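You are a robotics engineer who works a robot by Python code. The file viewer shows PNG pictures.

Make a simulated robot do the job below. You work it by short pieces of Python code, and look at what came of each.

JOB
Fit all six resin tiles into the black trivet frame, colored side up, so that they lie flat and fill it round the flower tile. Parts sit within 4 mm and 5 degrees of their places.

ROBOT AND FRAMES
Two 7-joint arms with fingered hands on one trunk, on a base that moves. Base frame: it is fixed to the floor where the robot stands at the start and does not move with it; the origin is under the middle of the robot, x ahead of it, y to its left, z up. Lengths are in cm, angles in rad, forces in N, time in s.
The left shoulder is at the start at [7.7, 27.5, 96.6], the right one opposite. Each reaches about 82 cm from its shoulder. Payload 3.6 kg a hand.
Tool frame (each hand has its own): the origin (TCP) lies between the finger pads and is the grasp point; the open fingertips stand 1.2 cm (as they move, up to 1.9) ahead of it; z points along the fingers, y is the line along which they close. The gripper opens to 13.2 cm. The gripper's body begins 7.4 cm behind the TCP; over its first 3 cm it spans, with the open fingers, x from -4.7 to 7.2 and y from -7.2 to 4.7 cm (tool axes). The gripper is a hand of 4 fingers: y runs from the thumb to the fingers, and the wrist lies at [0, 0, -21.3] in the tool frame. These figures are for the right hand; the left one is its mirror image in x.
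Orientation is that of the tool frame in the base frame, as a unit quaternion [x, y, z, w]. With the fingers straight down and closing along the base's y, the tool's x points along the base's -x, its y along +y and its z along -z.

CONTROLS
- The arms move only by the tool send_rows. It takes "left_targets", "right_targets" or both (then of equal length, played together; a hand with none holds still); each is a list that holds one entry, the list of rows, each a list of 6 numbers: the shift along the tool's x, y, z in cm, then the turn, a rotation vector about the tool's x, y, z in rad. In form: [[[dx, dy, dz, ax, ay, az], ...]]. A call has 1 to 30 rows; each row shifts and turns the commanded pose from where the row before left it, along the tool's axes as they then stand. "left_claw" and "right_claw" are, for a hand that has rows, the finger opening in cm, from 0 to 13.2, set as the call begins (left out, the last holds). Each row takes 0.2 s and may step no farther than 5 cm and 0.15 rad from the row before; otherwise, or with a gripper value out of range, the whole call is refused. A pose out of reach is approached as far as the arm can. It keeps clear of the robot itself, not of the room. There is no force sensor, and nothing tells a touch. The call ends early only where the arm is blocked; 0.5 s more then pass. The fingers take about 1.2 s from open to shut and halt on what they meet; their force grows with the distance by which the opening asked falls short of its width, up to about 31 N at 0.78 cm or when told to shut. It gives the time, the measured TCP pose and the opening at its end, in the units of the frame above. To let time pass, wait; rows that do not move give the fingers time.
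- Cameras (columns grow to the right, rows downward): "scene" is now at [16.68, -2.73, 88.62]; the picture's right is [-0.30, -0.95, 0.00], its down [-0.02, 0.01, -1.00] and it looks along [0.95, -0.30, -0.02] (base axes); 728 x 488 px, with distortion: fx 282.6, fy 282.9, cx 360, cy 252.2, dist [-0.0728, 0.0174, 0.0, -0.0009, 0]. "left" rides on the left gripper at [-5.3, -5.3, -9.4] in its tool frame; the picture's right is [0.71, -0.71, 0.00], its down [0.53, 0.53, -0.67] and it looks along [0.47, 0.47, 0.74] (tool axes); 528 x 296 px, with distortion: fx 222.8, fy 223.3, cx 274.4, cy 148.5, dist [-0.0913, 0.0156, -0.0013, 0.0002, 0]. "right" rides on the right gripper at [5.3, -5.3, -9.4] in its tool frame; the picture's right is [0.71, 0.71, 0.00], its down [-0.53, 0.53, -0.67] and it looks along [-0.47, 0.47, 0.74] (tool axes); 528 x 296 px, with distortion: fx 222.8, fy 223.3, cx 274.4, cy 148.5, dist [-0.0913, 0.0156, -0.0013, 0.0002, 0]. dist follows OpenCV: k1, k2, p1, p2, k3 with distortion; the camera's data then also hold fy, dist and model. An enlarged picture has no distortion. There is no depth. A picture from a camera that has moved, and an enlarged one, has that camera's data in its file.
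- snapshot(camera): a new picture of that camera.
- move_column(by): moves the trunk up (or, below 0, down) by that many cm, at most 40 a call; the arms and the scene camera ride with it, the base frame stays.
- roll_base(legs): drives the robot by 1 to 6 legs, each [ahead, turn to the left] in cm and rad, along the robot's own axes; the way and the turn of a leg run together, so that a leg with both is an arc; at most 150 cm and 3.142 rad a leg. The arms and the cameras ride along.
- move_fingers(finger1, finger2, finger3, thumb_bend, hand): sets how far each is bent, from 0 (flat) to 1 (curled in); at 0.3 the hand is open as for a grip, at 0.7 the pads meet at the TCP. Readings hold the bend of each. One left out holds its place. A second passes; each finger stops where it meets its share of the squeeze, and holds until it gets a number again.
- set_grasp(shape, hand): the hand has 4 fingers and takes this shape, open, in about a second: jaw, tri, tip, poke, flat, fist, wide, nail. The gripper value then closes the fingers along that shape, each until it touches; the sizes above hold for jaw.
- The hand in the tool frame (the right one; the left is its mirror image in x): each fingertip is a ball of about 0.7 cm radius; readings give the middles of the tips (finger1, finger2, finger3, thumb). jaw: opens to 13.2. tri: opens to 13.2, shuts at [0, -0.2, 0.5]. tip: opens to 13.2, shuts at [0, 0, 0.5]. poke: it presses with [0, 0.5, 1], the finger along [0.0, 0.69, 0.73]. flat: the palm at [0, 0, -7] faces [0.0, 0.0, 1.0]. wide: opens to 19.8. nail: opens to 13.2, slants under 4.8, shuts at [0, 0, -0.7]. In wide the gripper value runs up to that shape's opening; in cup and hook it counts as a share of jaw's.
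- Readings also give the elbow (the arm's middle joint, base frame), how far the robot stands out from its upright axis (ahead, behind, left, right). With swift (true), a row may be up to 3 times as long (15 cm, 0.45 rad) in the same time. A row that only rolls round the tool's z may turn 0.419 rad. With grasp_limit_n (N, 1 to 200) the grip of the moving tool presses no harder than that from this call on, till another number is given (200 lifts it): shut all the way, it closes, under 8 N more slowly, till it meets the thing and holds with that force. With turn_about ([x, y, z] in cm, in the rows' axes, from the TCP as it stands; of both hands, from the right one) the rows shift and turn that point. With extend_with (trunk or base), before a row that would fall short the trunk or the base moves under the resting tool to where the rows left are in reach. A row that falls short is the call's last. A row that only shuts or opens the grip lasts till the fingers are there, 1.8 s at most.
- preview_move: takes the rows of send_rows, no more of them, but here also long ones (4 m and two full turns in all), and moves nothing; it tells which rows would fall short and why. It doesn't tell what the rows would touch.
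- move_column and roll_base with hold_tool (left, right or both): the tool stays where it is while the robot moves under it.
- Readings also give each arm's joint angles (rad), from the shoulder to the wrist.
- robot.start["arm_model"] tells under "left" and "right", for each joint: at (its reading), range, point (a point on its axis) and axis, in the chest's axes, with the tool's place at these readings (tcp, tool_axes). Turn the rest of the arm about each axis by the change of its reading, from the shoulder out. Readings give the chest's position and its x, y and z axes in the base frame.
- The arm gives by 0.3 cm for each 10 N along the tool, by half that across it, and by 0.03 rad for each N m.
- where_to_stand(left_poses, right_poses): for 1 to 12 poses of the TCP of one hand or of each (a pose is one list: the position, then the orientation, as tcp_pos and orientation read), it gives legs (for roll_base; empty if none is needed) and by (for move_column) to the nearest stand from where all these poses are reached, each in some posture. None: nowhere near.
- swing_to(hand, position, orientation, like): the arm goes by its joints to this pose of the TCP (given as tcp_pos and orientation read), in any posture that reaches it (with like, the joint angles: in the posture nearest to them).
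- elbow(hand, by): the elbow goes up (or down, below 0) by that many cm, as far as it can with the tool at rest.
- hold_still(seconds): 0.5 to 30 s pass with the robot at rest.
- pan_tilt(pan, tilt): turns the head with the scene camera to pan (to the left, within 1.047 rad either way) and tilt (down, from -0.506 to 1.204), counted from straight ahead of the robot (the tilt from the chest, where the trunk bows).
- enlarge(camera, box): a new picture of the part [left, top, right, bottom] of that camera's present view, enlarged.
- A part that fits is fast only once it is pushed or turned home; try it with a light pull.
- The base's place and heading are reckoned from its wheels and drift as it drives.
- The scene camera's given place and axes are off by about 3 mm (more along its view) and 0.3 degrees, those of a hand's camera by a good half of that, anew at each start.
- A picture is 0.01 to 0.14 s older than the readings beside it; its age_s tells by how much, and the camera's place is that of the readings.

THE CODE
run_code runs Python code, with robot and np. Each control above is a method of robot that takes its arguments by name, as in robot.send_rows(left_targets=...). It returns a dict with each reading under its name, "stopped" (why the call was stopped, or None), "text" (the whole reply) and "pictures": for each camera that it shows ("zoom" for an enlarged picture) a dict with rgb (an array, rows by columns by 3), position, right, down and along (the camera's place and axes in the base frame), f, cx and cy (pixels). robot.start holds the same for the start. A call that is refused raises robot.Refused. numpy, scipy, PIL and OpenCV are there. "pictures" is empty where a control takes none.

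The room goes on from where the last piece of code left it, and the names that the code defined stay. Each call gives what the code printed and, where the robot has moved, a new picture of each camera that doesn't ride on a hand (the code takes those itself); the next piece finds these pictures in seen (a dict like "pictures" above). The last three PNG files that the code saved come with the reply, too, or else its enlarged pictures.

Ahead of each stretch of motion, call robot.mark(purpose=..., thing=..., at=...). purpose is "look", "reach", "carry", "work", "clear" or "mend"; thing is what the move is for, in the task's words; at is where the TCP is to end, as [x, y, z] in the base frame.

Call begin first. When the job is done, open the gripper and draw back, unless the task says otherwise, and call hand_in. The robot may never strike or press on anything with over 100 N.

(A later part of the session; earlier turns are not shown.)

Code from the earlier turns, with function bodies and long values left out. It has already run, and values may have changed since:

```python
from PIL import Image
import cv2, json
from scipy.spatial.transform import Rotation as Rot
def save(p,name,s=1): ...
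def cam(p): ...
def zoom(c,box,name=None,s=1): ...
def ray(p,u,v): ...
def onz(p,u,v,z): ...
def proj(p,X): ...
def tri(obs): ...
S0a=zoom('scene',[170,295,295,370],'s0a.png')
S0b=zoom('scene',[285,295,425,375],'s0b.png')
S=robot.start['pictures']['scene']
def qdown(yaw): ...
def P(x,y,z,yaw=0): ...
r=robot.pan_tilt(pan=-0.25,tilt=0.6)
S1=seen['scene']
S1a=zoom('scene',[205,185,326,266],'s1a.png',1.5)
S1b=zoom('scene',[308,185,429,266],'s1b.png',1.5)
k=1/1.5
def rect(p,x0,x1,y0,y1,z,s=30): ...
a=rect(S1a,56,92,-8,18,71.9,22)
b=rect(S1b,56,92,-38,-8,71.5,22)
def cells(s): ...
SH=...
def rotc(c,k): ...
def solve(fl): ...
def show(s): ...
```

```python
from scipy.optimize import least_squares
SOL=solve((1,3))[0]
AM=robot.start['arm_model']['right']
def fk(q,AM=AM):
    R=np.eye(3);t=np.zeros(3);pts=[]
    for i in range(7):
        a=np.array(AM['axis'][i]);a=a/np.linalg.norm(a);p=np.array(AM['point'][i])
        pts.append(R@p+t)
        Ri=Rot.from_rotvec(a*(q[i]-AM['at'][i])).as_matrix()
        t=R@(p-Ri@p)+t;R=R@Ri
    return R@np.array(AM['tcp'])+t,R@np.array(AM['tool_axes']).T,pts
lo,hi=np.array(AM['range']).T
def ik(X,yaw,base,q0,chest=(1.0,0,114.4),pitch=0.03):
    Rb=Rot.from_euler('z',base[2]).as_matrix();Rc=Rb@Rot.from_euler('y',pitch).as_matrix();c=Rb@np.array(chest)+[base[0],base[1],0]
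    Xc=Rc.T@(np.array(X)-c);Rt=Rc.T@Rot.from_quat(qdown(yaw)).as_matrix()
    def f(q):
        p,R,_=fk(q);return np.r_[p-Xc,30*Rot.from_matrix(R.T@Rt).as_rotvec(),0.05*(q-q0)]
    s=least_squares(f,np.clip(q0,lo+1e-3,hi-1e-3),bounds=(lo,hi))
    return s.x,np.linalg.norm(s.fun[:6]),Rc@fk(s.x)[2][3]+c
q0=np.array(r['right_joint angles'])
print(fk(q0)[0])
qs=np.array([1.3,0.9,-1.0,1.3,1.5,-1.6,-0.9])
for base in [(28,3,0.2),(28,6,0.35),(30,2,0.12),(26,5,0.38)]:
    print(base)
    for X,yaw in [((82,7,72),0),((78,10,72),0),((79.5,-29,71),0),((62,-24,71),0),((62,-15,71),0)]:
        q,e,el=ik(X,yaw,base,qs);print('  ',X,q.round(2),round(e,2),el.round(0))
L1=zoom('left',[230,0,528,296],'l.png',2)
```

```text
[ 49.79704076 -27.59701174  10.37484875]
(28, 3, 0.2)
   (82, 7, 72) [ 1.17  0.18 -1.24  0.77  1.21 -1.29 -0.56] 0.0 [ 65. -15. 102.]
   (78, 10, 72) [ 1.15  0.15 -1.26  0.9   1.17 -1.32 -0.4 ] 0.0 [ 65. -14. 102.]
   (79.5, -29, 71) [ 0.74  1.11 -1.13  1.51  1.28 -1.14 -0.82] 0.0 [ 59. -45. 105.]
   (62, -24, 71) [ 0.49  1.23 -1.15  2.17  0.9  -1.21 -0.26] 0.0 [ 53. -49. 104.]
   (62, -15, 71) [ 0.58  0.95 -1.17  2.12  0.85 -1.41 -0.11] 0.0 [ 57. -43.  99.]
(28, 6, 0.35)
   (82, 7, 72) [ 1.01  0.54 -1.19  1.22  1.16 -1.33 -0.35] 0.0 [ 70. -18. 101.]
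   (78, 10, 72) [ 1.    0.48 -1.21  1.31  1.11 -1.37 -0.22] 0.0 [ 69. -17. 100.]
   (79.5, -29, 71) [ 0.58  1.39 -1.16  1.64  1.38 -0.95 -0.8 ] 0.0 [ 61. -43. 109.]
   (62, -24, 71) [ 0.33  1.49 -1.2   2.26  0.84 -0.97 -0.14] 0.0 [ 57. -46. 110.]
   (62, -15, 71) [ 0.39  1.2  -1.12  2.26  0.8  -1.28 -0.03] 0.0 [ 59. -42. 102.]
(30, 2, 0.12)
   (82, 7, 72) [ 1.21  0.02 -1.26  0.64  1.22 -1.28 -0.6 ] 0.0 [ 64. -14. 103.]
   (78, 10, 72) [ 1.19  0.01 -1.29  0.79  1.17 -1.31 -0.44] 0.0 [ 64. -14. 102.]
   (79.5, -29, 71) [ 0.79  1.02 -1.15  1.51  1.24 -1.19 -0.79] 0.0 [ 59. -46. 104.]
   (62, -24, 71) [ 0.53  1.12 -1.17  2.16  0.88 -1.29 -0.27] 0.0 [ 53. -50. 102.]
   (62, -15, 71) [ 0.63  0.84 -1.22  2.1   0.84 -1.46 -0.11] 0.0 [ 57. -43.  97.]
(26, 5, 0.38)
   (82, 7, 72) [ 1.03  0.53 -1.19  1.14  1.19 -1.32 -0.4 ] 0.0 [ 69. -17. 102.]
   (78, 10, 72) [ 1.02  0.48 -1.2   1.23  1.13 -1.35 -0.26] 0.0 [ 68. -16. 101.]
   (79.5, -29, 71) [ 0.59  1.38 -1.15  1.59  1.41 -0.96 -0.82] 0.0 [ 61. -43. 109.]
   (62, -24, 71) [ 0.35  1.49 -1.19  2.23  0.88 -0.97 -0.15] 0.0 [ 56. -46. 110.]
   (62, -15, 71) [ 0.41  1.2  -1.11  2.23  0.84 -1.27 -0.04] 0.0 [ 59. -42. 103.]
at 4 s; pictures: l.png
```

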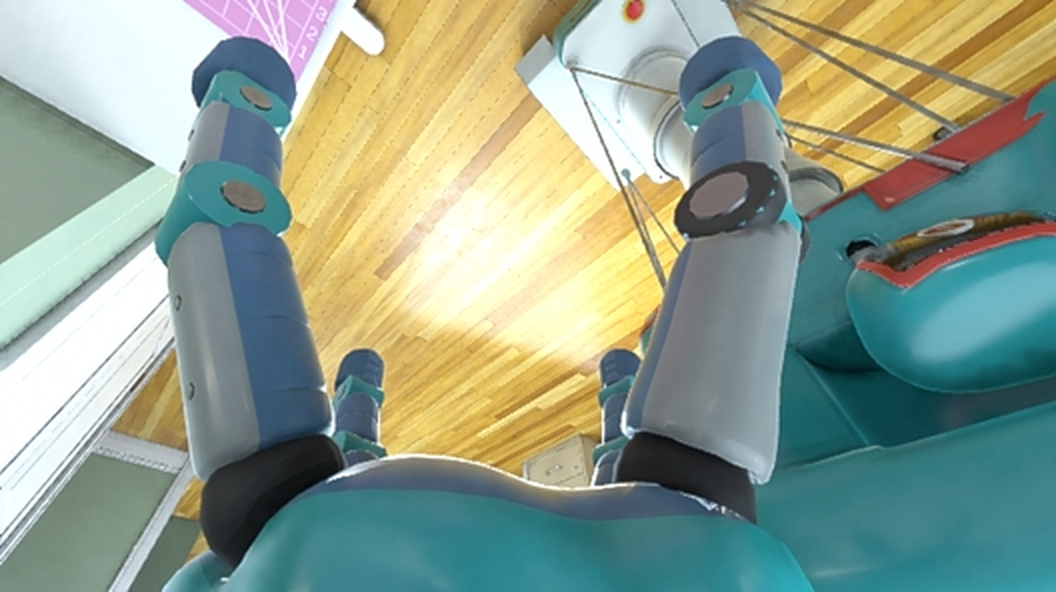

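```python
print('wall corner',onz(S1,122,468,0).round(1),onz(S1,150,385,0).round(1),onz(S1,60,487,0).round(1))
for nm,uv in [('lampL tip',(216,72)),('lampL mid',(110,57)),('lampR tip',(417,117)),('lampR joint',(480,128))]:
    o,d=ray(S,*uv);print(nm,[(o+d*(x-o[0])/d[0]).round(0) for x in (75,85,95,105)])
print('lampL pole',tri([(S,33,318),(S1,92,210)]))
print('pegboard',tri([(S,73,256),(S1,93,145)]),tri([(S,422,252),(S1,446,118)]))
print('pole R',tri([(S,466,255),(S1,494,126)]))
```

```text
wall corner [64.4 63.5  0. ] [93.5 64.1  0. ] [63.4 79.8  0. ]
lampL tip [array([ 75.,   8., 122.]), array([ 85.,   9., 128.]), array([ 95.,  11., 134.]), array([105.,  13., 139.])]
lampL mid [array([ 75.,  25., 122.]), array([ 85.,  30., 128.]), array([ 95.,  35., 134.]), array([105.,  39., 139.])]
lampR tip [array([ 75., -35., 119.]), array([ 85., -41., 124.]), array([ 95., -46., 129.]), array([105., -52., 135.])]
lampR joint [array([ 75., -53., 119.]), array([ 85., -62., 124.]), array([ 95., -71., 129.]), array([105., -79., 135.])]
lampL pole (array([100.26663282,  53.05483952,  71.6077274 ]), [array([ 0.1, -0. ]), array([-0.,  0.])])
pegboard (array([113.17192293,  52.1617327 ,  86.07301231]), [array([-0.4,  0. ]), array([ 0.4, -0.1])]) (array([120.91307369, -62.92067053,  86.46557823]), [array([-0.,  0.]), array([0., 0.])])
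pole R (array([108.85533711, -75.85570703,  85.4334435 ]), [array([ 0.3, -0. ]), array([-0.4, -0. ])])
at 4 s; pictures: none, as the robot has not moved
```

```python
from scipy.interpolate import PchipInterpolator
LOG=[]
def Rd(yaw): return Rot.from_quat(qdown(yaw))
def yaw_of(R):
    x=R.as_matrix()[:,0];return float(np.arctan2(-x[1],-x[0]))
def pose(r): return np.array(r['right_tcp_pos'],float),Rot.from_quat(r['right_orientation'])
def brief(r):
    p,R=pose(r);z=R.as_matrix()[:,2]
    print('t',r['clock'],'stop',r['stopped'],'tcp',p,'yaw %.4f'%yaw_of(R),'tilt',z[:2].round(4),'w',r['right_gripper_width'],'tips',r['right_fingertips'],'q',r['right_joint angles'],'chest',r['chest position'])
def mkrows(p0,R0,poses):
    rows=[];p,R=np.array(p0,float),R0
    for p1,R1 in poses:
        rows.append([float(v) for v in np.r_[R.inv().apply(p1-p),(R.inv()*R1).as_rotvec()]]);p,R=np.array(p1,float),R1
    return rows
def curve(p0,R0,wps,yaw0=None,vmax=4.0,wmax=0.14,nmin=2,ease=True):
    # wps: list of (x,y,z,yaw); smooth path, tool ends vertical
    y0=yaw_of(R0) if yaw0 is None else yaw0
    W=np.array([list(p0)+[y0]]+[list(w) for w in wps],float)
    d=np.maximum(np.linalg.norm(np.diff(W[:,:3],axis=0),axis=1)/vmax,np.abs(np.diff(W[:,3]))/wmax)+1e-6
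    s=np.r_[0,np.cumsum(d)];F=PchipInterpolator(s/s[-1],W)
    E0=R0*Rd(y0).inv()
    for n in range(max(nmin,int(s[-1])),31):
        v=np.ones(n)
        if ease and n>=4: v[0]=0.55;v[-1]=0.35;v[-2]=0.75
        t=np.cumsum(v)/v.sum();Q=F(t)
        ps=[(q[:3],Rot.from_rotvec(E0.as_rotvec()*(1-tt))*Rd(q[3])) for q,tt in zip(Q,t)]
        rows=np.array(mkrows(p0,R0,ps))
        if np.linalg.norm(rows[:,:3],axis=1).max()<=min(4.9,vmax*1.2) and np.linalg.norm(rows[:,3:],axis=1).max()<=0.149: return rows.tolist(),ps
    raise Exception('too long')
CMD={}
def send(rows,ps,claw=None,**kw):
    global last
    a=dict(right_targets=[rows],**kw)
    if claw is not None: a['right_claw']=claw
    r=robot.send_rows(**a);last=r
    CMD['p'],CMD['R']=np.array(ps[-1][0]),ps[-1][1]
    LOG.append((CMD['p'].copy(),CMD['R'],pose(r)));brief(r)
    p,R=pose(r);print('   meas-cmd',(p-CMD['p']).round(2),(R*CMD['R'].inv()).as_rotvec().round(4))
    return r
def go(wps,claw=None,vmax=4.0,nmin=2,yaw0=None,**kw):
    rows,ps=curve(CMD['p'],CMD['R'],wps,vmax=vmax,nmin=nmin,yaw0=yaw0)
    return send(rows,ps,claw,**kw)
CMD['p'],CMD['R']=pose(r)
rows,ps=curve(CMD['p'],CMD['R'],[(33,-33,94,0.49)])
pv=robot.preview_move(right_targets=[rows]);print(pv['text'])
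robot.mark(purpose='reach',thing='red tile',at=[69,-16,94])
r=robot.set_grasp(shape='tip',hand='right');brief(r)
r=send(rows,ps,claw=4.6)
r=robot.roll_base(legs=[[28,0.33]]);print(r['text'])
r=robot.pan_tilt(pan=-0.72,tilt=0.72);last=r;print(r['text'])
```

```text
every row is in reach
right fingertips at the last pose, as now bent (base frame): [[26.8, -36.3, 93.6], [29.7, -26.6, 93.6], [39.5, -29.6, 93.7], [36.6, -39.4, 93.6]]
t 5.2 stop None tcp [ 50.92 -27.6  123.24] yaw -0.0000 tilt [-0.004 -0.002] w 13.2 tips [[9.39, -0.04, -0.68], [0.06, 7.17, 0.52], [-9.41, -0.03, -0.74], [0.0, -7.36, 0.5]] q [1.944, 0.976, -1.236, 1.122, 1.883, -2.018, -0.915] chest [0.65, 0.04, 114.42]
t 8.0 stop None tcp [ 33.2  -32.92  94.11] yaw 0.4890 tilt [ 0.0068 -0.0024] w 4.44 tips [[9.41, -0.02, -0.76], [0.03, 2.97, 0.57], [-9.43, 0.01, -0.8], [0.0, -2.9, 0.44]] q [1.395, 1.562, -1.44, 2.34, 1.621, -1.302, -0.993] chest [0.64, 0.04, 114.79]
   meas-cmd [0.2  0.08 0.11] [-0.0024 -0.0068 -0.001 ]
clock: 10.5
left_tcp_pos: [60.39, 29.84, 115.19]
left_orientation: [-0.168, 0.986, -0.001, 0.001]
left_gripper_width: 13.19
left_shape: jaw
left_bend: [0.3, 0.3, 0.3, 0.3]
left_fingertips: [[-7.28, 0.02, 0.57], [0.0, 7.34, 0.45], [7.29, -0.01, 0.43], [-0.05, -7.29, 0.49]]
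left_joint angles: [1.651, 0.803, -0.845, 1.778, -1.267, 1.991, -0.145]
left_elbow: [45.74, 51.21, 124.03]
right_tcp_pos: [69.74, -16.49, 94.05]
right_orientation: [-0.401, 0.916, -0.001, 0.003]
right_gripper_width: 4.44
right_shape: tip
right_bend: [0.07, 0.56, 0.07, 0.57]
right_fingertips: [[9.41, -0.02, -0.76], [0.03, 2.97, 0.57], [-9.43, 0.01, -0.8], [0.0, -2.9, 0.44]]
right_joint angles: [1.396, 1.564, -1.438, 2.34, 1.625, -1.304, -0.997]
right_elbow: [61.93, -43.6, 123.09]
trunk travel left (down, up): [-42.6, 25.0]
robot x, y, heading: [27.45, 3.58, 0.341]
stands out: [47.7, 26.1, 45.8, 63.1]
chest position: [28.15, 4.11, 114.77]
chest axes: [[0.9435, 0.3301, -0.0291], [-0.3302, 0.9439, -0.0001], [0.0274, 0.0097, 0.9996]]
head pan, tilt: [-0.25, 0.599]
clock: 11.8
left_tcp_pos: [60.4, 29.8, 115.19]
left_orientation: [-0.168, 0.986, -0.001, 0.001]
left_gripper_width: 13.19
left_shape: jaw
left_bend: [0.3, 0.3, 0.3, 0.3]
left_fingertips: [[-7.28, 0.02, 0.57], [0.0, 7.34, 0.45], [7.29, -0.01, 0.43], [-0.05, -7.29, 0.49]]
left_joint angles: [1.651, 0.803, -0.845, 1.778, -1.267, 1.991, -0.145]
left_elbow: [45.74, 51.21, 124.03]
right_tcp_pos: [69.71, -16.54, 94.05]
right_orientation: [-0.401, 0.916, -0.001, 0.003]
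right_gripper_width: 4.44
right_shape: tip
right_bend: [0.07, 0.56, 0.07, 0.57]
right_fingertips: [[9.41, -0.02, -0.76], [0.03, 2.97, 0.57], [-9.43, 0.01, -0.8], [0.0, -2.9, 0.44]]
right_joint angles: [1.396, 1.564, -1.438, 2.34, 1.625, -1.304, -0.997]
right_elbow: [61.93, -43.6, 123.09]
trunk travel left (down, up): [-42.6, 25.0]
robot x, y, heading: [27.44, 3.59, 0.339]
stands out: [47.7, 26.1, 45.8, 63.1]
chest position: [28.14, 4.1, 114.77]
chest axes: [[0.9438, 0.3292, -0.029], [-0.3294, 0.9442, 0.0], [0.0274, 0.0095, 0.9996]]
head pan, tilt: [-0.719, 0.719]
at 12 s; pictures: scene
```

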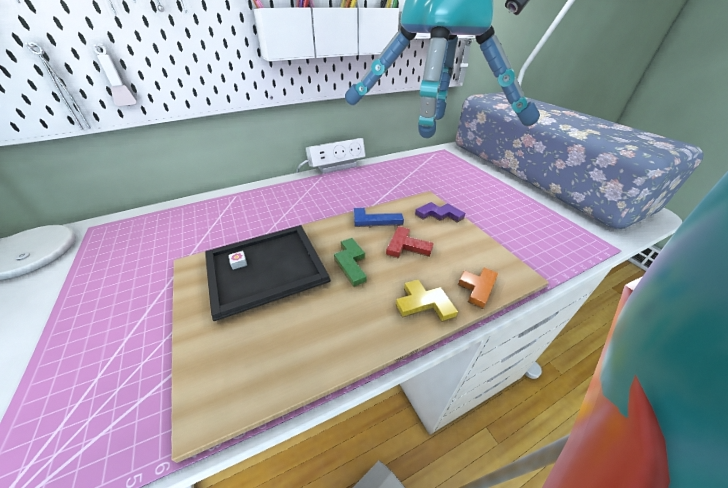

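```python
S2=seen['scene'];print(cam(S2))
S2f=zoom('scene',[195,220,340,325],'a.png',1.5)
S2t=zoom('scene',[325,195,475,295],'b.png',1.5)
S2u=zoom('scene',[385,255,505,330])
r=robot.snapshot(camera='right');R2=r['pictures']['right'];save(R2,'c.png',2);print(cam(R2))
```

```text
{'position': array([ 42.5 ,   3.17, 103.09]), 'right': array([-3.742e-01, -9.273e-01,  4.000e-04]), 'down': array([-0.6119,  0.2466, -0.7515]), 'along': array([ 0.6968, -0.2815, -0.6597]), 'f': 282.6, 'cx': 360.0, 'cy': 252.2, 'fy': 282.9, 'dist': array([-0.0728,  0.0174,  0.    , -0.0009,  0.    ]), 'model': 'radial', 'age_s': 0.097}
{'position': array([ 69.99, -23.93, 103.53]), 'right': array([-0.9992, -0.039 , -0.0064]), 'down': array([-0.0333,  0.7422,  0.6693]), 'along': array([-0.0214,  0.669 , -0.7429]), 'f': 222.8, 'cx': 274.4, 'cy': 148.5, 'fy': 223.3, 'dist': array([-0.0913,  0.0156, -0.0013,  0.0002,  0.    ]), 'model': 'radial', 'age_s': 0.113}
at 12 s; pictures: a.png, b.png, c.png
```

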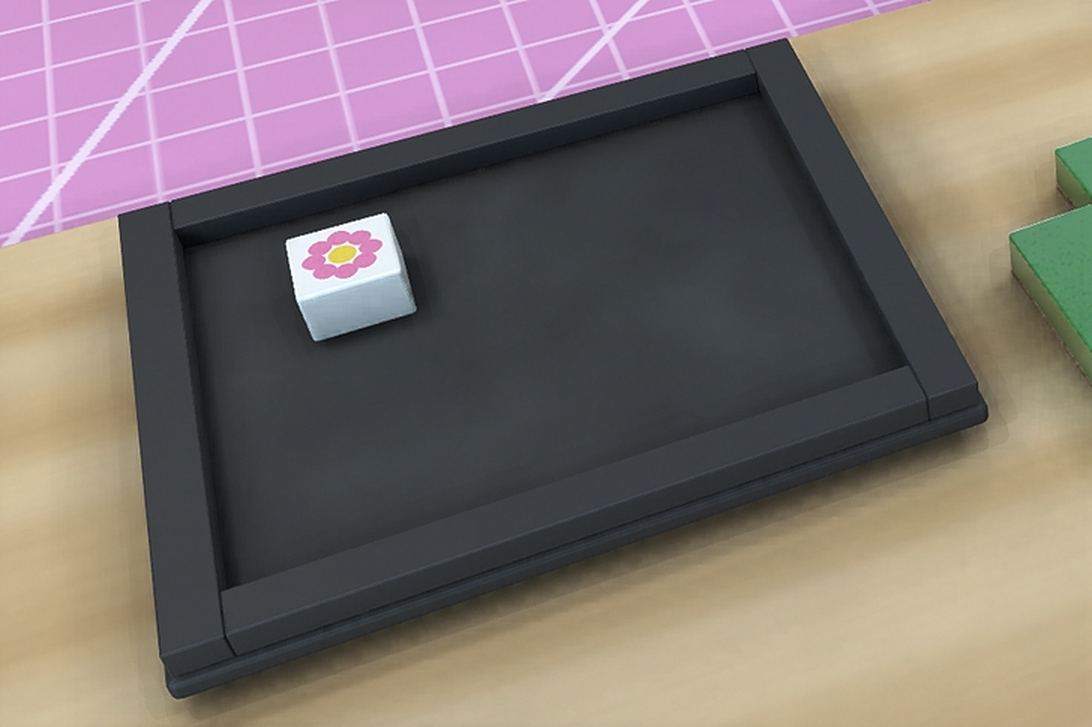

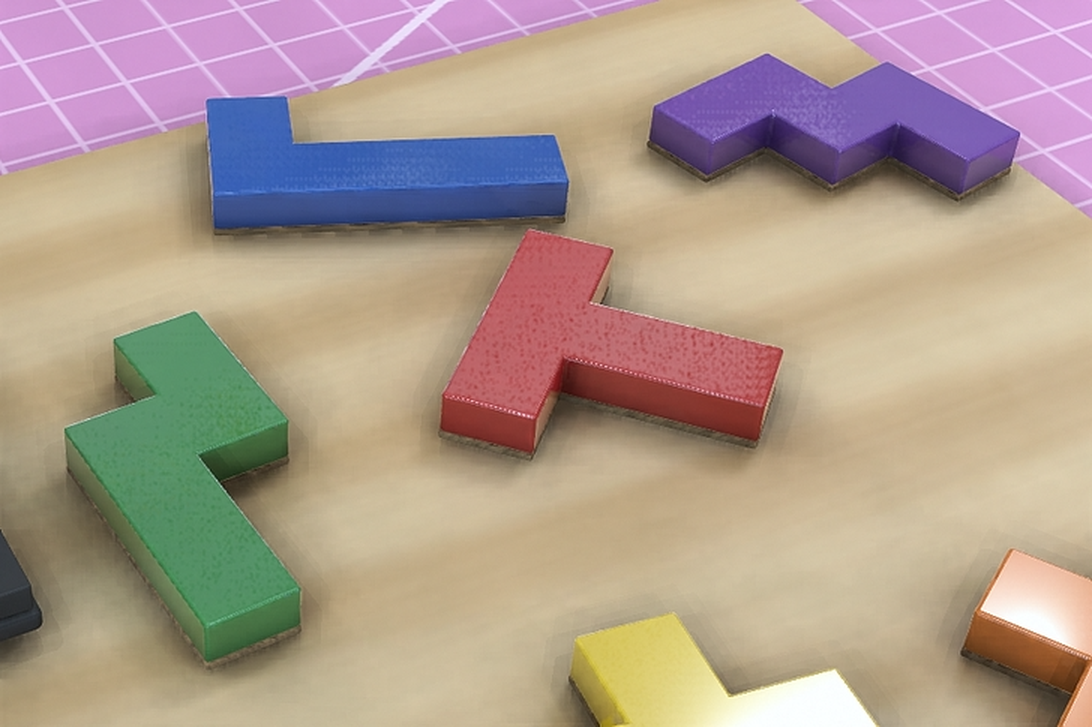

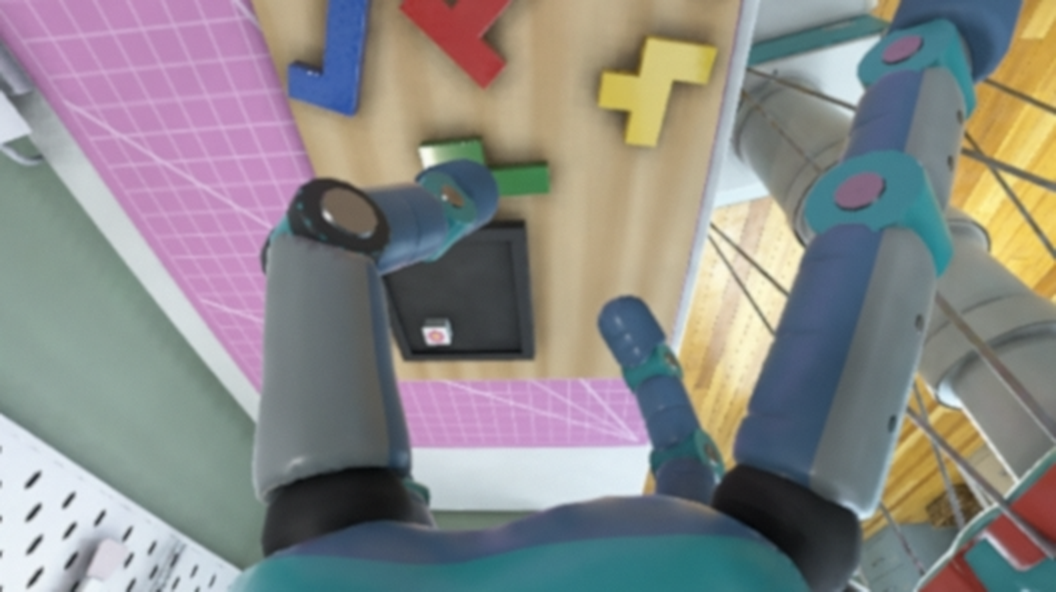

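```python
from scipy.ndimage import map_coordinates, gaussian_filter
G=dict(pitch=2.4,g=0.05,h=1.4,cork=0.2,W=14.5,H=12.1,rim=1.2,rimh=0.8)
def outline(cs,pitch,g):
    cs=set(cs);E={}
    for (i,j) in cs:
        if (i,j-1) not in cs:E[(i,j)]=(i+1,j)
        if (i+1,j) not in cs:E[(i+1,j)]=(i+1,j+1)
        if (i,j+1) not in cs:E[(i+1,j+1)]=(i,j+1)
        if (i-1,j) not in cs:E[(i,j+1)]=(i,j)
    s=min(E);L=[s]
    while E[L[-1]]!=s:L.append(E[L[-1]])
    L=np.array(L,float);out=[]
    for k in range(len(L)):
        a=L[k]-L[k-1];b=L[(k+1)%len(L)]-L[k]
        if abs(a@b)>0.5:continue
        n=np.array([-a[1],a[0]])+np.array([-b[1],b[0]])
        out.append((L[k]-0.5)*pitch+n*g)
    return np.array(out)
# every tile is described in its solved orientation, origin = grasp point (cell coords)
GP={'red':(4,3.08),'blue':(5,1.0),'yellow':(3,1.0),'green':(1.9,3.5),'purple':(1.1,0.5),'orange':(0.5,2.0),'flower':(1,3)}
CELLS={n:SOL[n][2] for n in SOL};CELLS['flower']={(1,3)}
def poly(n,G=G,extra=0): return outline(CELLS[n],G['pitch'],G['g']+extra)-np.array(GP[n])*G['pitch']
def T(ps):  # ps: x,y,z(top),theta,(rx,ry); local u->right(-y), v->ahead(+x) at theta=0
    R=Rot.from_euler('z',ps[3]-np.pi/2)
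    if len(ps)>4: R=Rot.from_rotvec([ps[4],ps[5],0])*R
    return R.as_matrix(),np.array(ps[:3],float)
def tf(ps,X):
    R,t=T(ps);return np.atleast_2d(X)@R.T+t
def z3(P,z): return np.c_[P,np.full(len(P),z)]
def rectp(w,h): return np.array([[-w,-h],[w,-h],[w,h],[-w,h]])/2
k=1/1.5
inn=np.array([(220,591),(909,365),(756,73),(174,231)])*k;out=np.array([(161,658),(977,382),(786,38),(119,216)])*k
flw=np.array([(299,301),(404,270),(388,212),(285,239)])*k
for nm,pp,z in [('inner',inn,72.65),('outer',out,72.65),('flower',flw,73.25)]:
    X=np.array([onz(S2f,*p,z) for p in pp]);print(nm,X[:,:2].round(2).tolist(),np.linalg.norm(X-np.roll(X,-1,0),axis=1).round(2))
for nm,pp in [('red',[(442,398),(537,417),(565,357),(766,406),(783,349),(591,302),(613,250),(529,229)]),('blue',[(213,194),(568,182),(555,135),(293,144),(288,97),(206,99)]),('green',[(204,626),(300,587),(200,455),(288,421),(196,311),(113,338),(158,398),(65,428)])]:
    X=np.array([onz(S2t,*(np.array(p)*k),72.05) for p in pp]);print(nm,X[:,:2].round(2).tolist(),np.linalg.norm(X-np.roll(X,-1,0),axis=1).round(2))
R2f=zoom('right',[185,100,285,190],'a.png',2)
R2t=zoom('right',[135,0,275,75],'b.png',2)
R2y=zoom('right',[280,5,380,85],'c.png',2)
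```

```text
inner [[71.55, 12.06], [72.5, -2.3], [84.5, -1.5], [83.46, 12.85]] [14.4  12.02 14.38 11.94]
outer [[70.27, 13.15], [71.44, -3.55], [85.76, -2.59], [84.55, 14.09]] [16.74 14.36 16.72 14.32]
flower [[79.03, 10.05], [79.22, 7.76], [81.49, 7.93], [81.38, 10.25]] [2.3  2.27 2.32 2.36]
red [[74.24, -14.44], [72.81, -16.19], [74.49, -17.84], [71.15, -21.32], [72.79, -22.86], [76.14, -19.47], [77.82, -21.04], [79.44, -19.48]] [2.26 2.36 4.82 2.24 4.76 2.31 2.25 7.24]
blue [[83.96, -12.45], [80.94, -21.44], [83.07, -22.2], [85.35, -15.34], [87.59, -16.13], [88.36, -13.94]] [9.48 2.26 7.23 2.38 2.32 4.65]
green [[69.55, -6.68], [69.84, -8.97], [74.5, -8.48], [74.83, -10.78], [79.46, -10.26], [79.22, -8.02], [76.72, -8.27], [76.53, -5.93]] [2.3  4.69 2.33 4.66 2.25 2.52 2.36 7.01]
at 12 s; pictures: a.png, b.png, c.png
```

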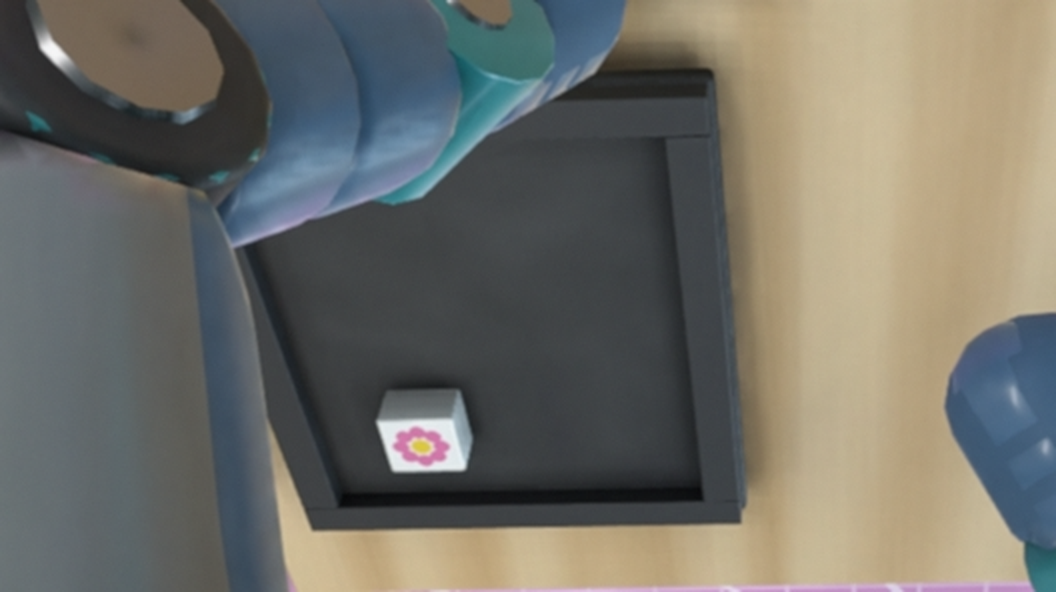

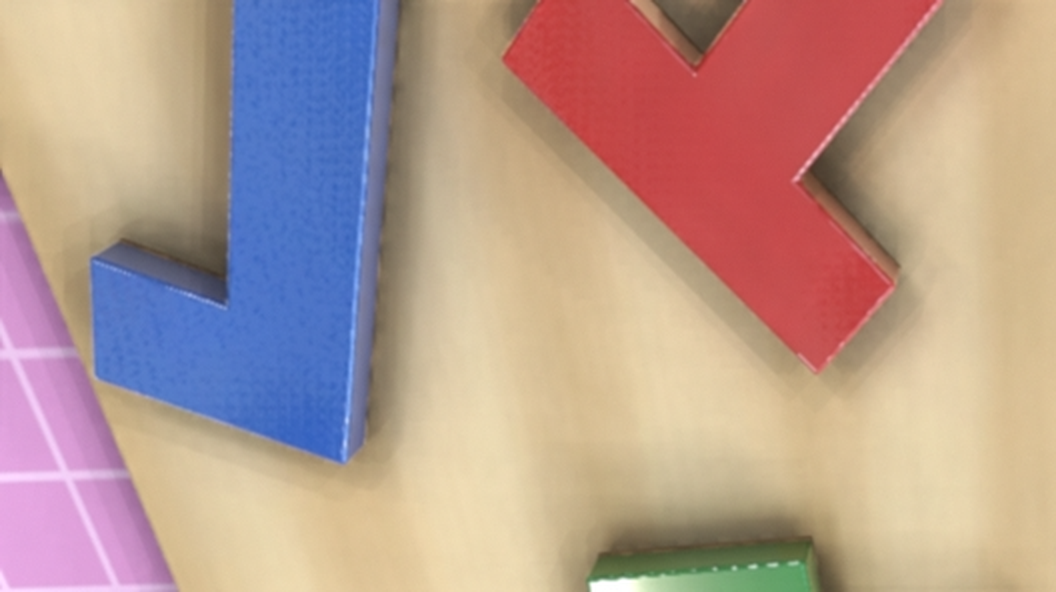

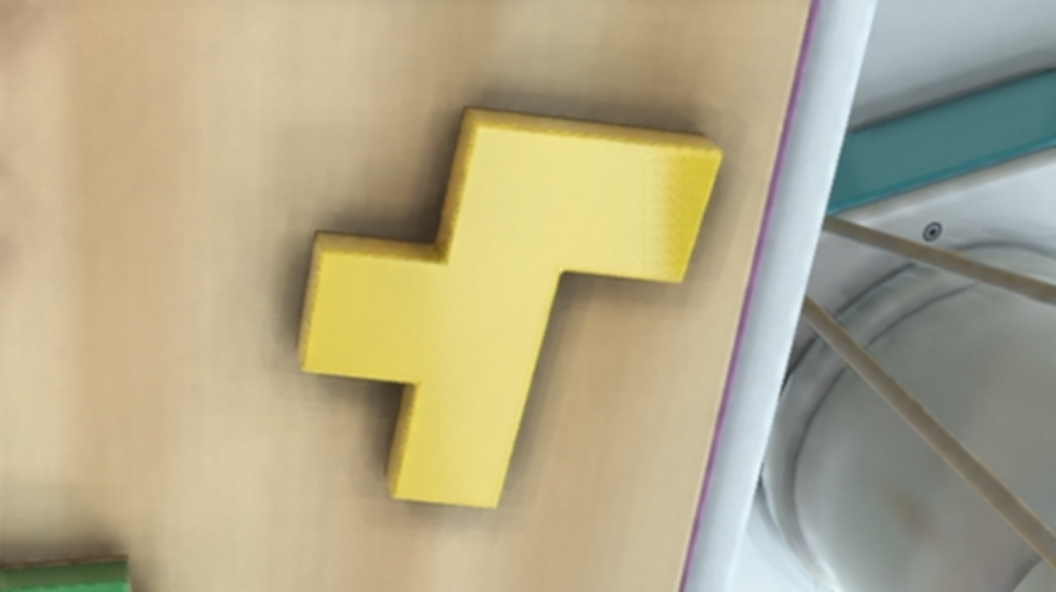

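```python
from matplotlib.path import Path as MP
```

```text
Traceback (most recent call last):
  File "code15", line 2, in <module>
    from matplotlib.path import Path as MP
ModuleNotFoundError: No module named 'matplotlib'
at 12 s; pictures: none, as the robot has not moved
```

```python
def inpoly(P,Q):
    x,y=Q[:,0][:,None],Q[:,1][:,None];a=P;b=np.roll(P,-1,0)
    c=((a[:,1]>y)!=(b[:,1]>y))&(x<(b[:,0]-a[:,0])*(y-a[:,1])/(b[:,1]-a[:,1]+1e-12)+a[:,0])
    return c.sum(1)%2==1
def segs(n,G):
    # list of (A,B,kind) in the object's axes, z=0 at its top
    S=[]
    if n=='frame':
        I=rectp(G['W'],G['H']);O=rectp(G['W']+2*G['rim'],G['H']+2*G['rim'])
        for P,z,kd in [(I,0,'in'),(O,0,'out'),(I,-G['rimh'],'floor')]:
            for i in range(4): S.append((np.r_[P[i],z],np.r_[P[(i+1)%4],z],kd))
    else:
        P=poly(n,G);m=len(P);zb=-(G['h']-G['cork']) if n!='flower' else -G['h']
        for i in range(m):
            S.append((np.r_[P[i],0],np.r_[P[(i+1)%m],0],'top'))
            S.append((np.r_[P[i],zb],np.r_[P[(i+1)%m],zb],'low'))
            S.append((np.r_[P[i],0],np.r_[P[i],zb],'vert'))
    return S
def inside(n,ps,X,G,m=0.02):
    R,t=T(ps);L=(X-t)@R
    if n=='frame':
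        return (L[:,2]<-m)&(np.abs(L[:,0])<G['W']/2+G['rim']-m)&(np.abs(L[:,1])<G['H']/2+G['rim']-m)&((np.abs(L[:,0])>G['W']/2+m)|(np.abs(L[:,1])>G['H']/2+m))&(L[:,2]>-1.4)
    return (L[:,2]<-m)&(L[:,2]>-G['h'])&inpoly(poly(n,G,m),L[:,:2])
def corr(p,c):
    if c is None: return p
    M=np.array([p['right'],p['down'],p['along']],float).T
    M2=M@Rot.from_rotvec(c[3:6]).as_matrix();q=dict(p)
    q['position']=np.array(p['position'])+M@np.array(c[:3]);q['right'],q['down'],q['along']=M2.T
    return q
HUE={'red':355,'blue':220,'green':135,'purple':262,'yellow':53,'orange':24}
def prep(p):
    if 'sm' not in p:
        p['sm']=gaussian_filter(p['rgb'].astype(np.float32),(0.8,0.8,0))
    return p
def samp(p,uv): 
    return np.stack([map_coordinates(p['sm'][...,c],[uv[...,1],uv[...,0]],order=1,mode='nearest') for c in range(3)],-1)
def colorok(n,c):
    hsv=cv2.cvtColor((c[None]/255).astype(np.float32),cv2.COLOR_RGB2HSV)[0]
    if n=='frame': return (hsv[:,2]<0.47)&(hsv[:,1]<0.3)
    if n=='flower': return (hsv[:,2]>0.45)&(hsv[:,1]<0.3)
    dh=np.abs((hsv[:,0]-HUE[n]+180)%360-180)
    return (dh<{'yellow':9,'orange':9,'blue':10}.get(n,20))&(hsv[:,1]>{'yellow':0.35,'orange':0.42,'blue':0.5,'green':0.2}.get(n,0.3))
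def measure(p,n,OB,G,rng=0.3,step=0.15,kinds=('top','low','vert','in','out'),occ=None,thr=2.0):
    # returns samples: seg index, t, normal(2), measured uv, weight
    prep(p);ps=OB[n];SG=segs(n,G);I=[];Tt=[]
    for i,(a,b,kd) in enumerate(SG):
        if kd not in kinds: continue
        L=np.linalg.norm(b-a);m=0.25
        t=np.arange(m,L-m+1e-6,step)/L;I+= [i]*len(t);Tt+=list(t)
    I=np.array(I);Tt=np.array(Tt);A=tf(ps,[s[0] for s in SG]);B=tf(ps,[s[1] for s in SG])
    X=A[I]+(B[I]-A[I])*Tt[:,None];o=np.array(p['position']);d=o-X;D=np.linalg.norm(d,axis=1);d/=D[:,None]
    ok=np.ones(len(X),bool);ss=np.r_[np.arange(0.05,1,0.07),np.arange(1,5,0.2)]
    XX=(X[:,None]+d[:,None]*ss[None,:,None]).reshape(-1,3)
    for m_,pm in OB.items():
        if np.linalg.norm(np.array(pm[:2])-ps[:2])<22: ok&=~inside(m_,pm,XX,G,0.004 if m_==n else -0.06).reshape(len(X),-1).any(1)
    uv=proj(p,X);e=(B[I]-A[I]);e/=np.linalg.norm(e,axis=1)[:,None];tg=proj(p,X+0.01*e)-uv;fs=np.linalg.norm(tg,axis=1);tg/=fs[:,None];nr=np.c_[-tg[:,1],tg[:,0]]
    sc=p['f']/((X-o)@np.array(p['along']))
    ok&=(fs/0.01/sc>0.3)&(sc>0)
    h,w=p['rgb'].shape[:2];ok&=(uv[:,0]>6)&(uv[:,0]<w-7)&(uv[:,1]>6)&(uv[:,1]<h-7)
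    # side faces seen edge-on are skipped; 'sil' = silhouette edge
    R,_=T(ps);up=R[:,2];kd=np.array([SG[i][2] for i in I]);on=np.cross(e,up);on[(kd=='in')|(kd=='floor')]*=-1
    face=(on*d).sum(1)
    ok&=~((kd=='low')&(face<0.12));ok&=~((kd=='top')&(face>0)&(face<0.12))
    if n=='frame': ok&=~((kd=='out')&(face>-0.12)&(face<0.35))
    if occ is not None: ok&=~occ(p,X)
    if not ok.any(): return None
    I,Tt,uv,nr,tg,sc,kd,face=[a[ok] for a in (I,Tt,uv,nr,tg,sc,kd,face)]
    Rg=max(2.0,rng*np.median(sc));s=np.arange(-Rg-1,Rg+1.01,0.5)
    C=sum(samp(p,uv[:,None]+nr[:,None]*s[None,:,None]+tg[:,None]*q) for q in (-2,-1,0,1,2))/5
    C2=np.sqrt(C)*(16 if n!='frame' else 22)
    g=np.linalg.norm(C2[:,2:]-C2[:,:-2],axis=2);s2=s[1:-1]
    j=np.argmax((g*np.exp(-0.5*(s2/(Rg*1.0))**2))[:,1:-1],1)+1;ar=np.arange(len(j))
    g0,g1,g2=g[ar,j-1],g[ar,j],g[ar,j+1];good=(g1>=g0)&(g1>=g2)&(g1>thr)
    off=s2[j]+0.5*np.clip(0.5*(g0-g2)/(g0-2*g1+g2-1e-9),-1,1)
    m=uv+nr*off[:,None];dd=np.maximum(3,0.1*sc)[:,None]
    ca,cb=colorok(n,samp(p,m+nr*dd)),colorok(n,samp(p,m-nr*dd))
    good&=ca|cb
    wt=np.ones(len(j))
    if n!='frame':
        inner=ca&cb;wt[inner]=0.4;good&=~(inner&(kd=='vert'))
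    return dict(n=n,I=I[good],t=Tt[good],nr=nr[good],m=m[good],w=wt[good],sc=sc[good],kd=kd[good])
def resid(p,M,ps,G):
    SG=segs(M['n'],G);A=np.array([s[0] for s in SG])[M['I']];B=np.array([s[1] for s in SG])[M['I']]
    return ((proj(p,tf(ps,A+(B-A)*M['t'][:,None]))-M['m'])*M['nr']).sum(1)/M['sc']
def draw(p,OB,name,G=G,Ms=(),s=1.5,only=None):
    im=cv2.resize(p['rgb'],None,fx=s,fy=s,interpolation=cv2.INTER_CUBIC)
    for n,ps in OB.items():
        if only and n not in only: continue
        for a,b,kd in segs(n,G):
            if kd in('top','in','out'):
                X=tf(ps,np.linspace(a,b,8))
                if ((X-p['position'])@np.array(p['along'])).min()<1: continue
                uv=(proj(p,X)+0.5)*s-0.5
                cv2.polylines(im,[np.round(uv*16).astype(np.int32)],False,(0,255,255),1,cv2.LINE_AA,4)
    for M in Ms:
        for u in (M['m']+0.5)*s-0.5: cv2.circle(im,tuple(np.round(u*16).astype(int).tolist()),20,(255,0,255),-1,cv2.LINE_AA,4)
    Image.fromarray(im).save(name)
def fit1(pics,n,OB,free=(0,1,3),rngs=(0.35,0.2,0.1,0.07),G=G,quiet=False,**kw):
    OB=dict(OB);ps=np.array(OB[n],float);free=list(free)
    for rg in rngs:
        OB[n]=ps;Ms=[(p,measure(p,n,OB,G,rg,**kw)) for p in pics];Ms=[(p,M) for p,M in Ms if M is not None and len(M['I'])]
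        def f(x):
            q=ps.copy();q[free]=x
            return np.concatenate([resid(p,M,q,G)*M['w'] for p,M in Ms])
        s=least_squares(f,ps[free],loss='cauchy',f_scale=max(0.015,rg/6));ps=ps.copy();ps[free]=s.x
    if not quiet: print(n,ps.round(3),'n',len(s.fun),'mad %.3f'%np.median(np.abs(s.fun)))
    return ps,Ms
def init_from(p,n,z,pairs):  # pairs: (grid corner (i,j) in solved cells, pixel)
    A=np.array([(np.array(c)-0.5-np.array(GP[n]))*2.4 for c,_ in pairs]);B=np.array([onz(p,*u,z)[:2] for _,u in pairs])
    a=A[1]-A[0];b=B[1]-B[0];th=np.arctan2(b[1],b[0])-np.arctan2(a[1],a[0])+np.pi/2;th=(th+np.pi)%(2*np.pi)-np.pi
    ps=np.array([0,0,z,th]);ps[:2]=(B-tf(ps,z3(A,0))[:,:2]).mean(0);return ps
k=1/1.5
OB={'frame':np.array([78.0,5.28,72.65,0.068]),'flower':np.array([80.28,9.0,73.25,0.068])}
OB['red']=init_from(S2t,'red',72.05,[((3,5),(442*k,398*k)),((6,5),(529*k,229*k))])
OB['blue']=init_from(S2t,'blue',72.05,[((6,0),(213*k,194*k)),((6,4),(568*k,182*k))])
OB['green']=init_from(S2t,'green',72.05,[((0,5),(204*k,626*k)),((4,3),(196*k,311*k))])
OB['purple']=init_from(S2t,'purple',72.05,[((0,0),(1020*k,130*k)),((3,3),(653*k,106*k))])
print(OB)
draw(S2t,OB,'b.png');draw(S2f,OB,'a.png');save(S2u,'c.png',1.5)
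```

```text
{'frame': array([7.800e+01, 5.280e+00, 7.265e+01, 6.800e-02]), 'flower': array([8.028e+01, 9.000e+00, 7.325e+01, 6.800e-02]), 'red': array([ 74.46455634, -19.40831741,  72.05      ,   0.80136212]), 'blue': array([ 83.96734145, -16.19232343,  72.05      ,  -1.89524326]), 'green': array([75.46012612, -8.36116331, 72.05      ,  1.68745509]), 'purple': array([ 81.47337787, -30.92894392,  72.05      ,   1.85165427])}
at 12 s; pictures: b.png, a.png, c.png
```

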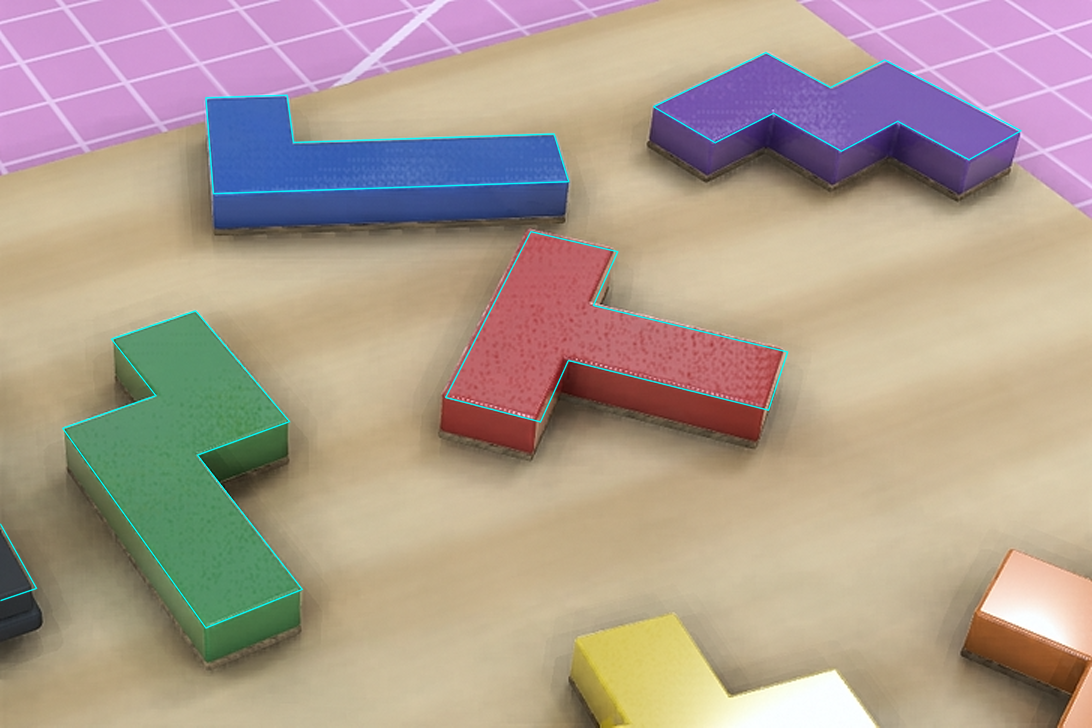

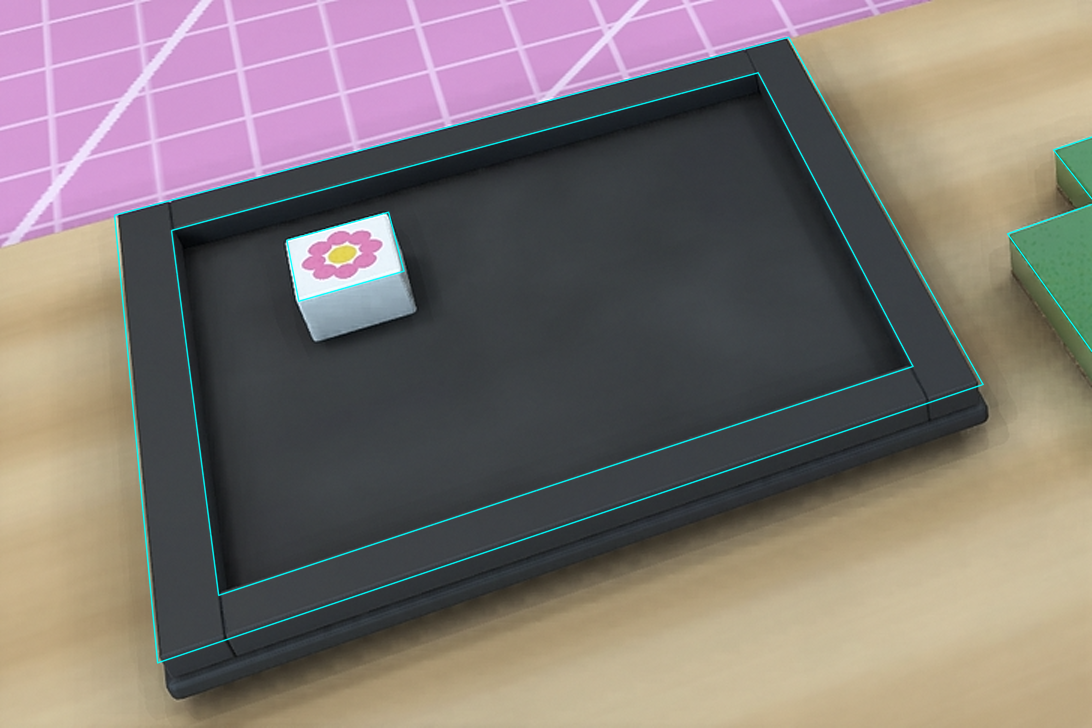

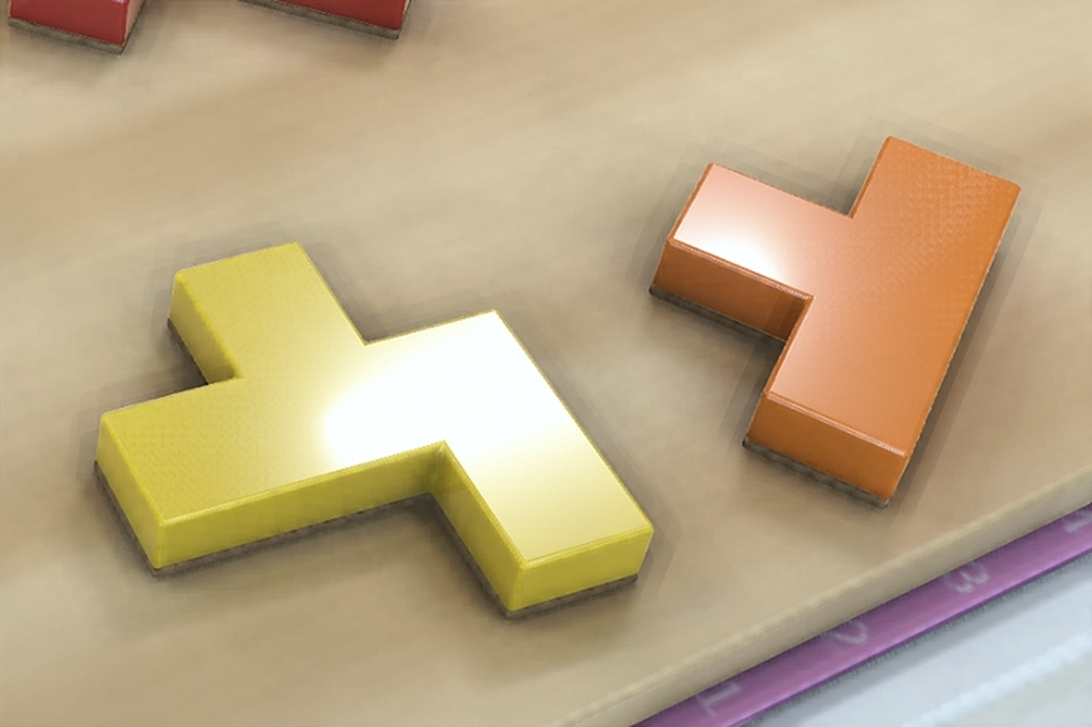

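```python
OB['yellow']=init_from(S2u,'yellow',72.05,[((2,0),(653*k,527*k)),((4,3),(101*k,415*k))])
OB['orange']=init_from(S2u,'orange',72.05,[((0,4),(907*k,457*k)),((0,1),(1020*k,187*k))])
TILES=['red','blue','yellow','green','purple','orange']
def box_of(full,X,pad=4,minw=0):
    uv=proj(full,X);h,w=full['rgb'].shape[:2]
    b=[max(0,uv[:,0].min()-pad),max(0,uv[:,1].min()-pad),min(w,uv[:,0].max()+pad),min(h,uv[:,1].max()+pad)]
    return [int(round(v)) for v in b]
def corners(n,ps):
    return tf(ps,np.array([s[0] for s in segs(n,G)]))
SZ={n:zoom('scene',box_of(S2,corners(n,OB[n]),8)) for n in TILES+['frame']}
SZ['flower']=zoom('scene',box_of(S2,corners('flower',OB['flower']),20))
for n in OB:
    OB[n],Ms=fit1([SZ[n]],n,OB)
OBs={n:v.copy() for n,v in OB.items()}
OR={}
for n,p in [('frame',R2f),('flower',R2f),('red',R2t),('blue',R2t),('yellow',R2y)]:
    OR[n],Ms=fit1([p],n,OB,rngs=(0.6,0.4,0.2,0.1));print('    diff',(OR[n]-OB[n]).round(3))
    if n=='frame': draw(p,{n:OR[n]},'a.png',Ms=[M for _,M in Ms],s=2)
M=measure(SZ['frame'],'frame',OB,G,0.12);draw(SZ['frame'],OB,'b.png',Ms=[M])
e=resid(SZ['frame'],M,OB['frame'],G)
for i in np.unique(M['I']): print(i,(M['I']==i).sum(),np.median(e[M['I']==i]).round(3))
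M=measure(SZ['red'],'red',OB,G,0.12);draw(SZ['red'],OB,'c.png',Ms=[M])
```

```text
frame [7.806e+01 5.334e+00 7.265e+01 6.900e-02] n 517 mad 0.014
flower [8.0278e+01 9.0350e+00 7.3250e+01 6.4000e-02] n 54 mad 0.006
red [ 74.567 -19.397  72.05    0.801] n 186 mad 0.010
blue [ 83.906 -16.173  72.05   -1.895] n 177 mad 0.007
green [75.441 -8.332 72.05   1.686] n 172 mad 0.005
purple [ 81.396 -30.915  72.05    1.839] n 188 mad 0.005
yellow [ 62.84  -14.612  72.05    1.505] n 155 mad 0.010
orange [ 62.642 -24.096  72.05    2.167] n 128 mad 0.008
frame [7.7991e+01 5.1080e+00 7.2650e+01 7.4000e-02] n 264 mad 0.011
    diff [-0.069 -0.226  0.     0.005]
flower [80.225  9.116 73.25   0.082] n 56 mad 0.006
    diff [-0.054  0.081  0.     0.018]
red [ 74.543 -19.216  72.05    0.806] n 85 mad 0.004
    diff [-0.024  0.181  0.     0.004]
blue [ 83.84  -15.987  72.05   -1.893] n 91 mad 0.005
    diff [-0.066  0.186  0.     0.002]
yellow [ 62.775 -14.407  72.05    1.51 ] n 108 mad 0.010
    diff [-0.066  0.205  0.     0.005]
0 94 -0.002
1 75 -0.013
2 88 0.039
3 33 0.062
4 109 0.013
5 90 0.015
6 79 0.045
7 44 0.114
at 12 s; pictures: a.png, b.png, c.png
```

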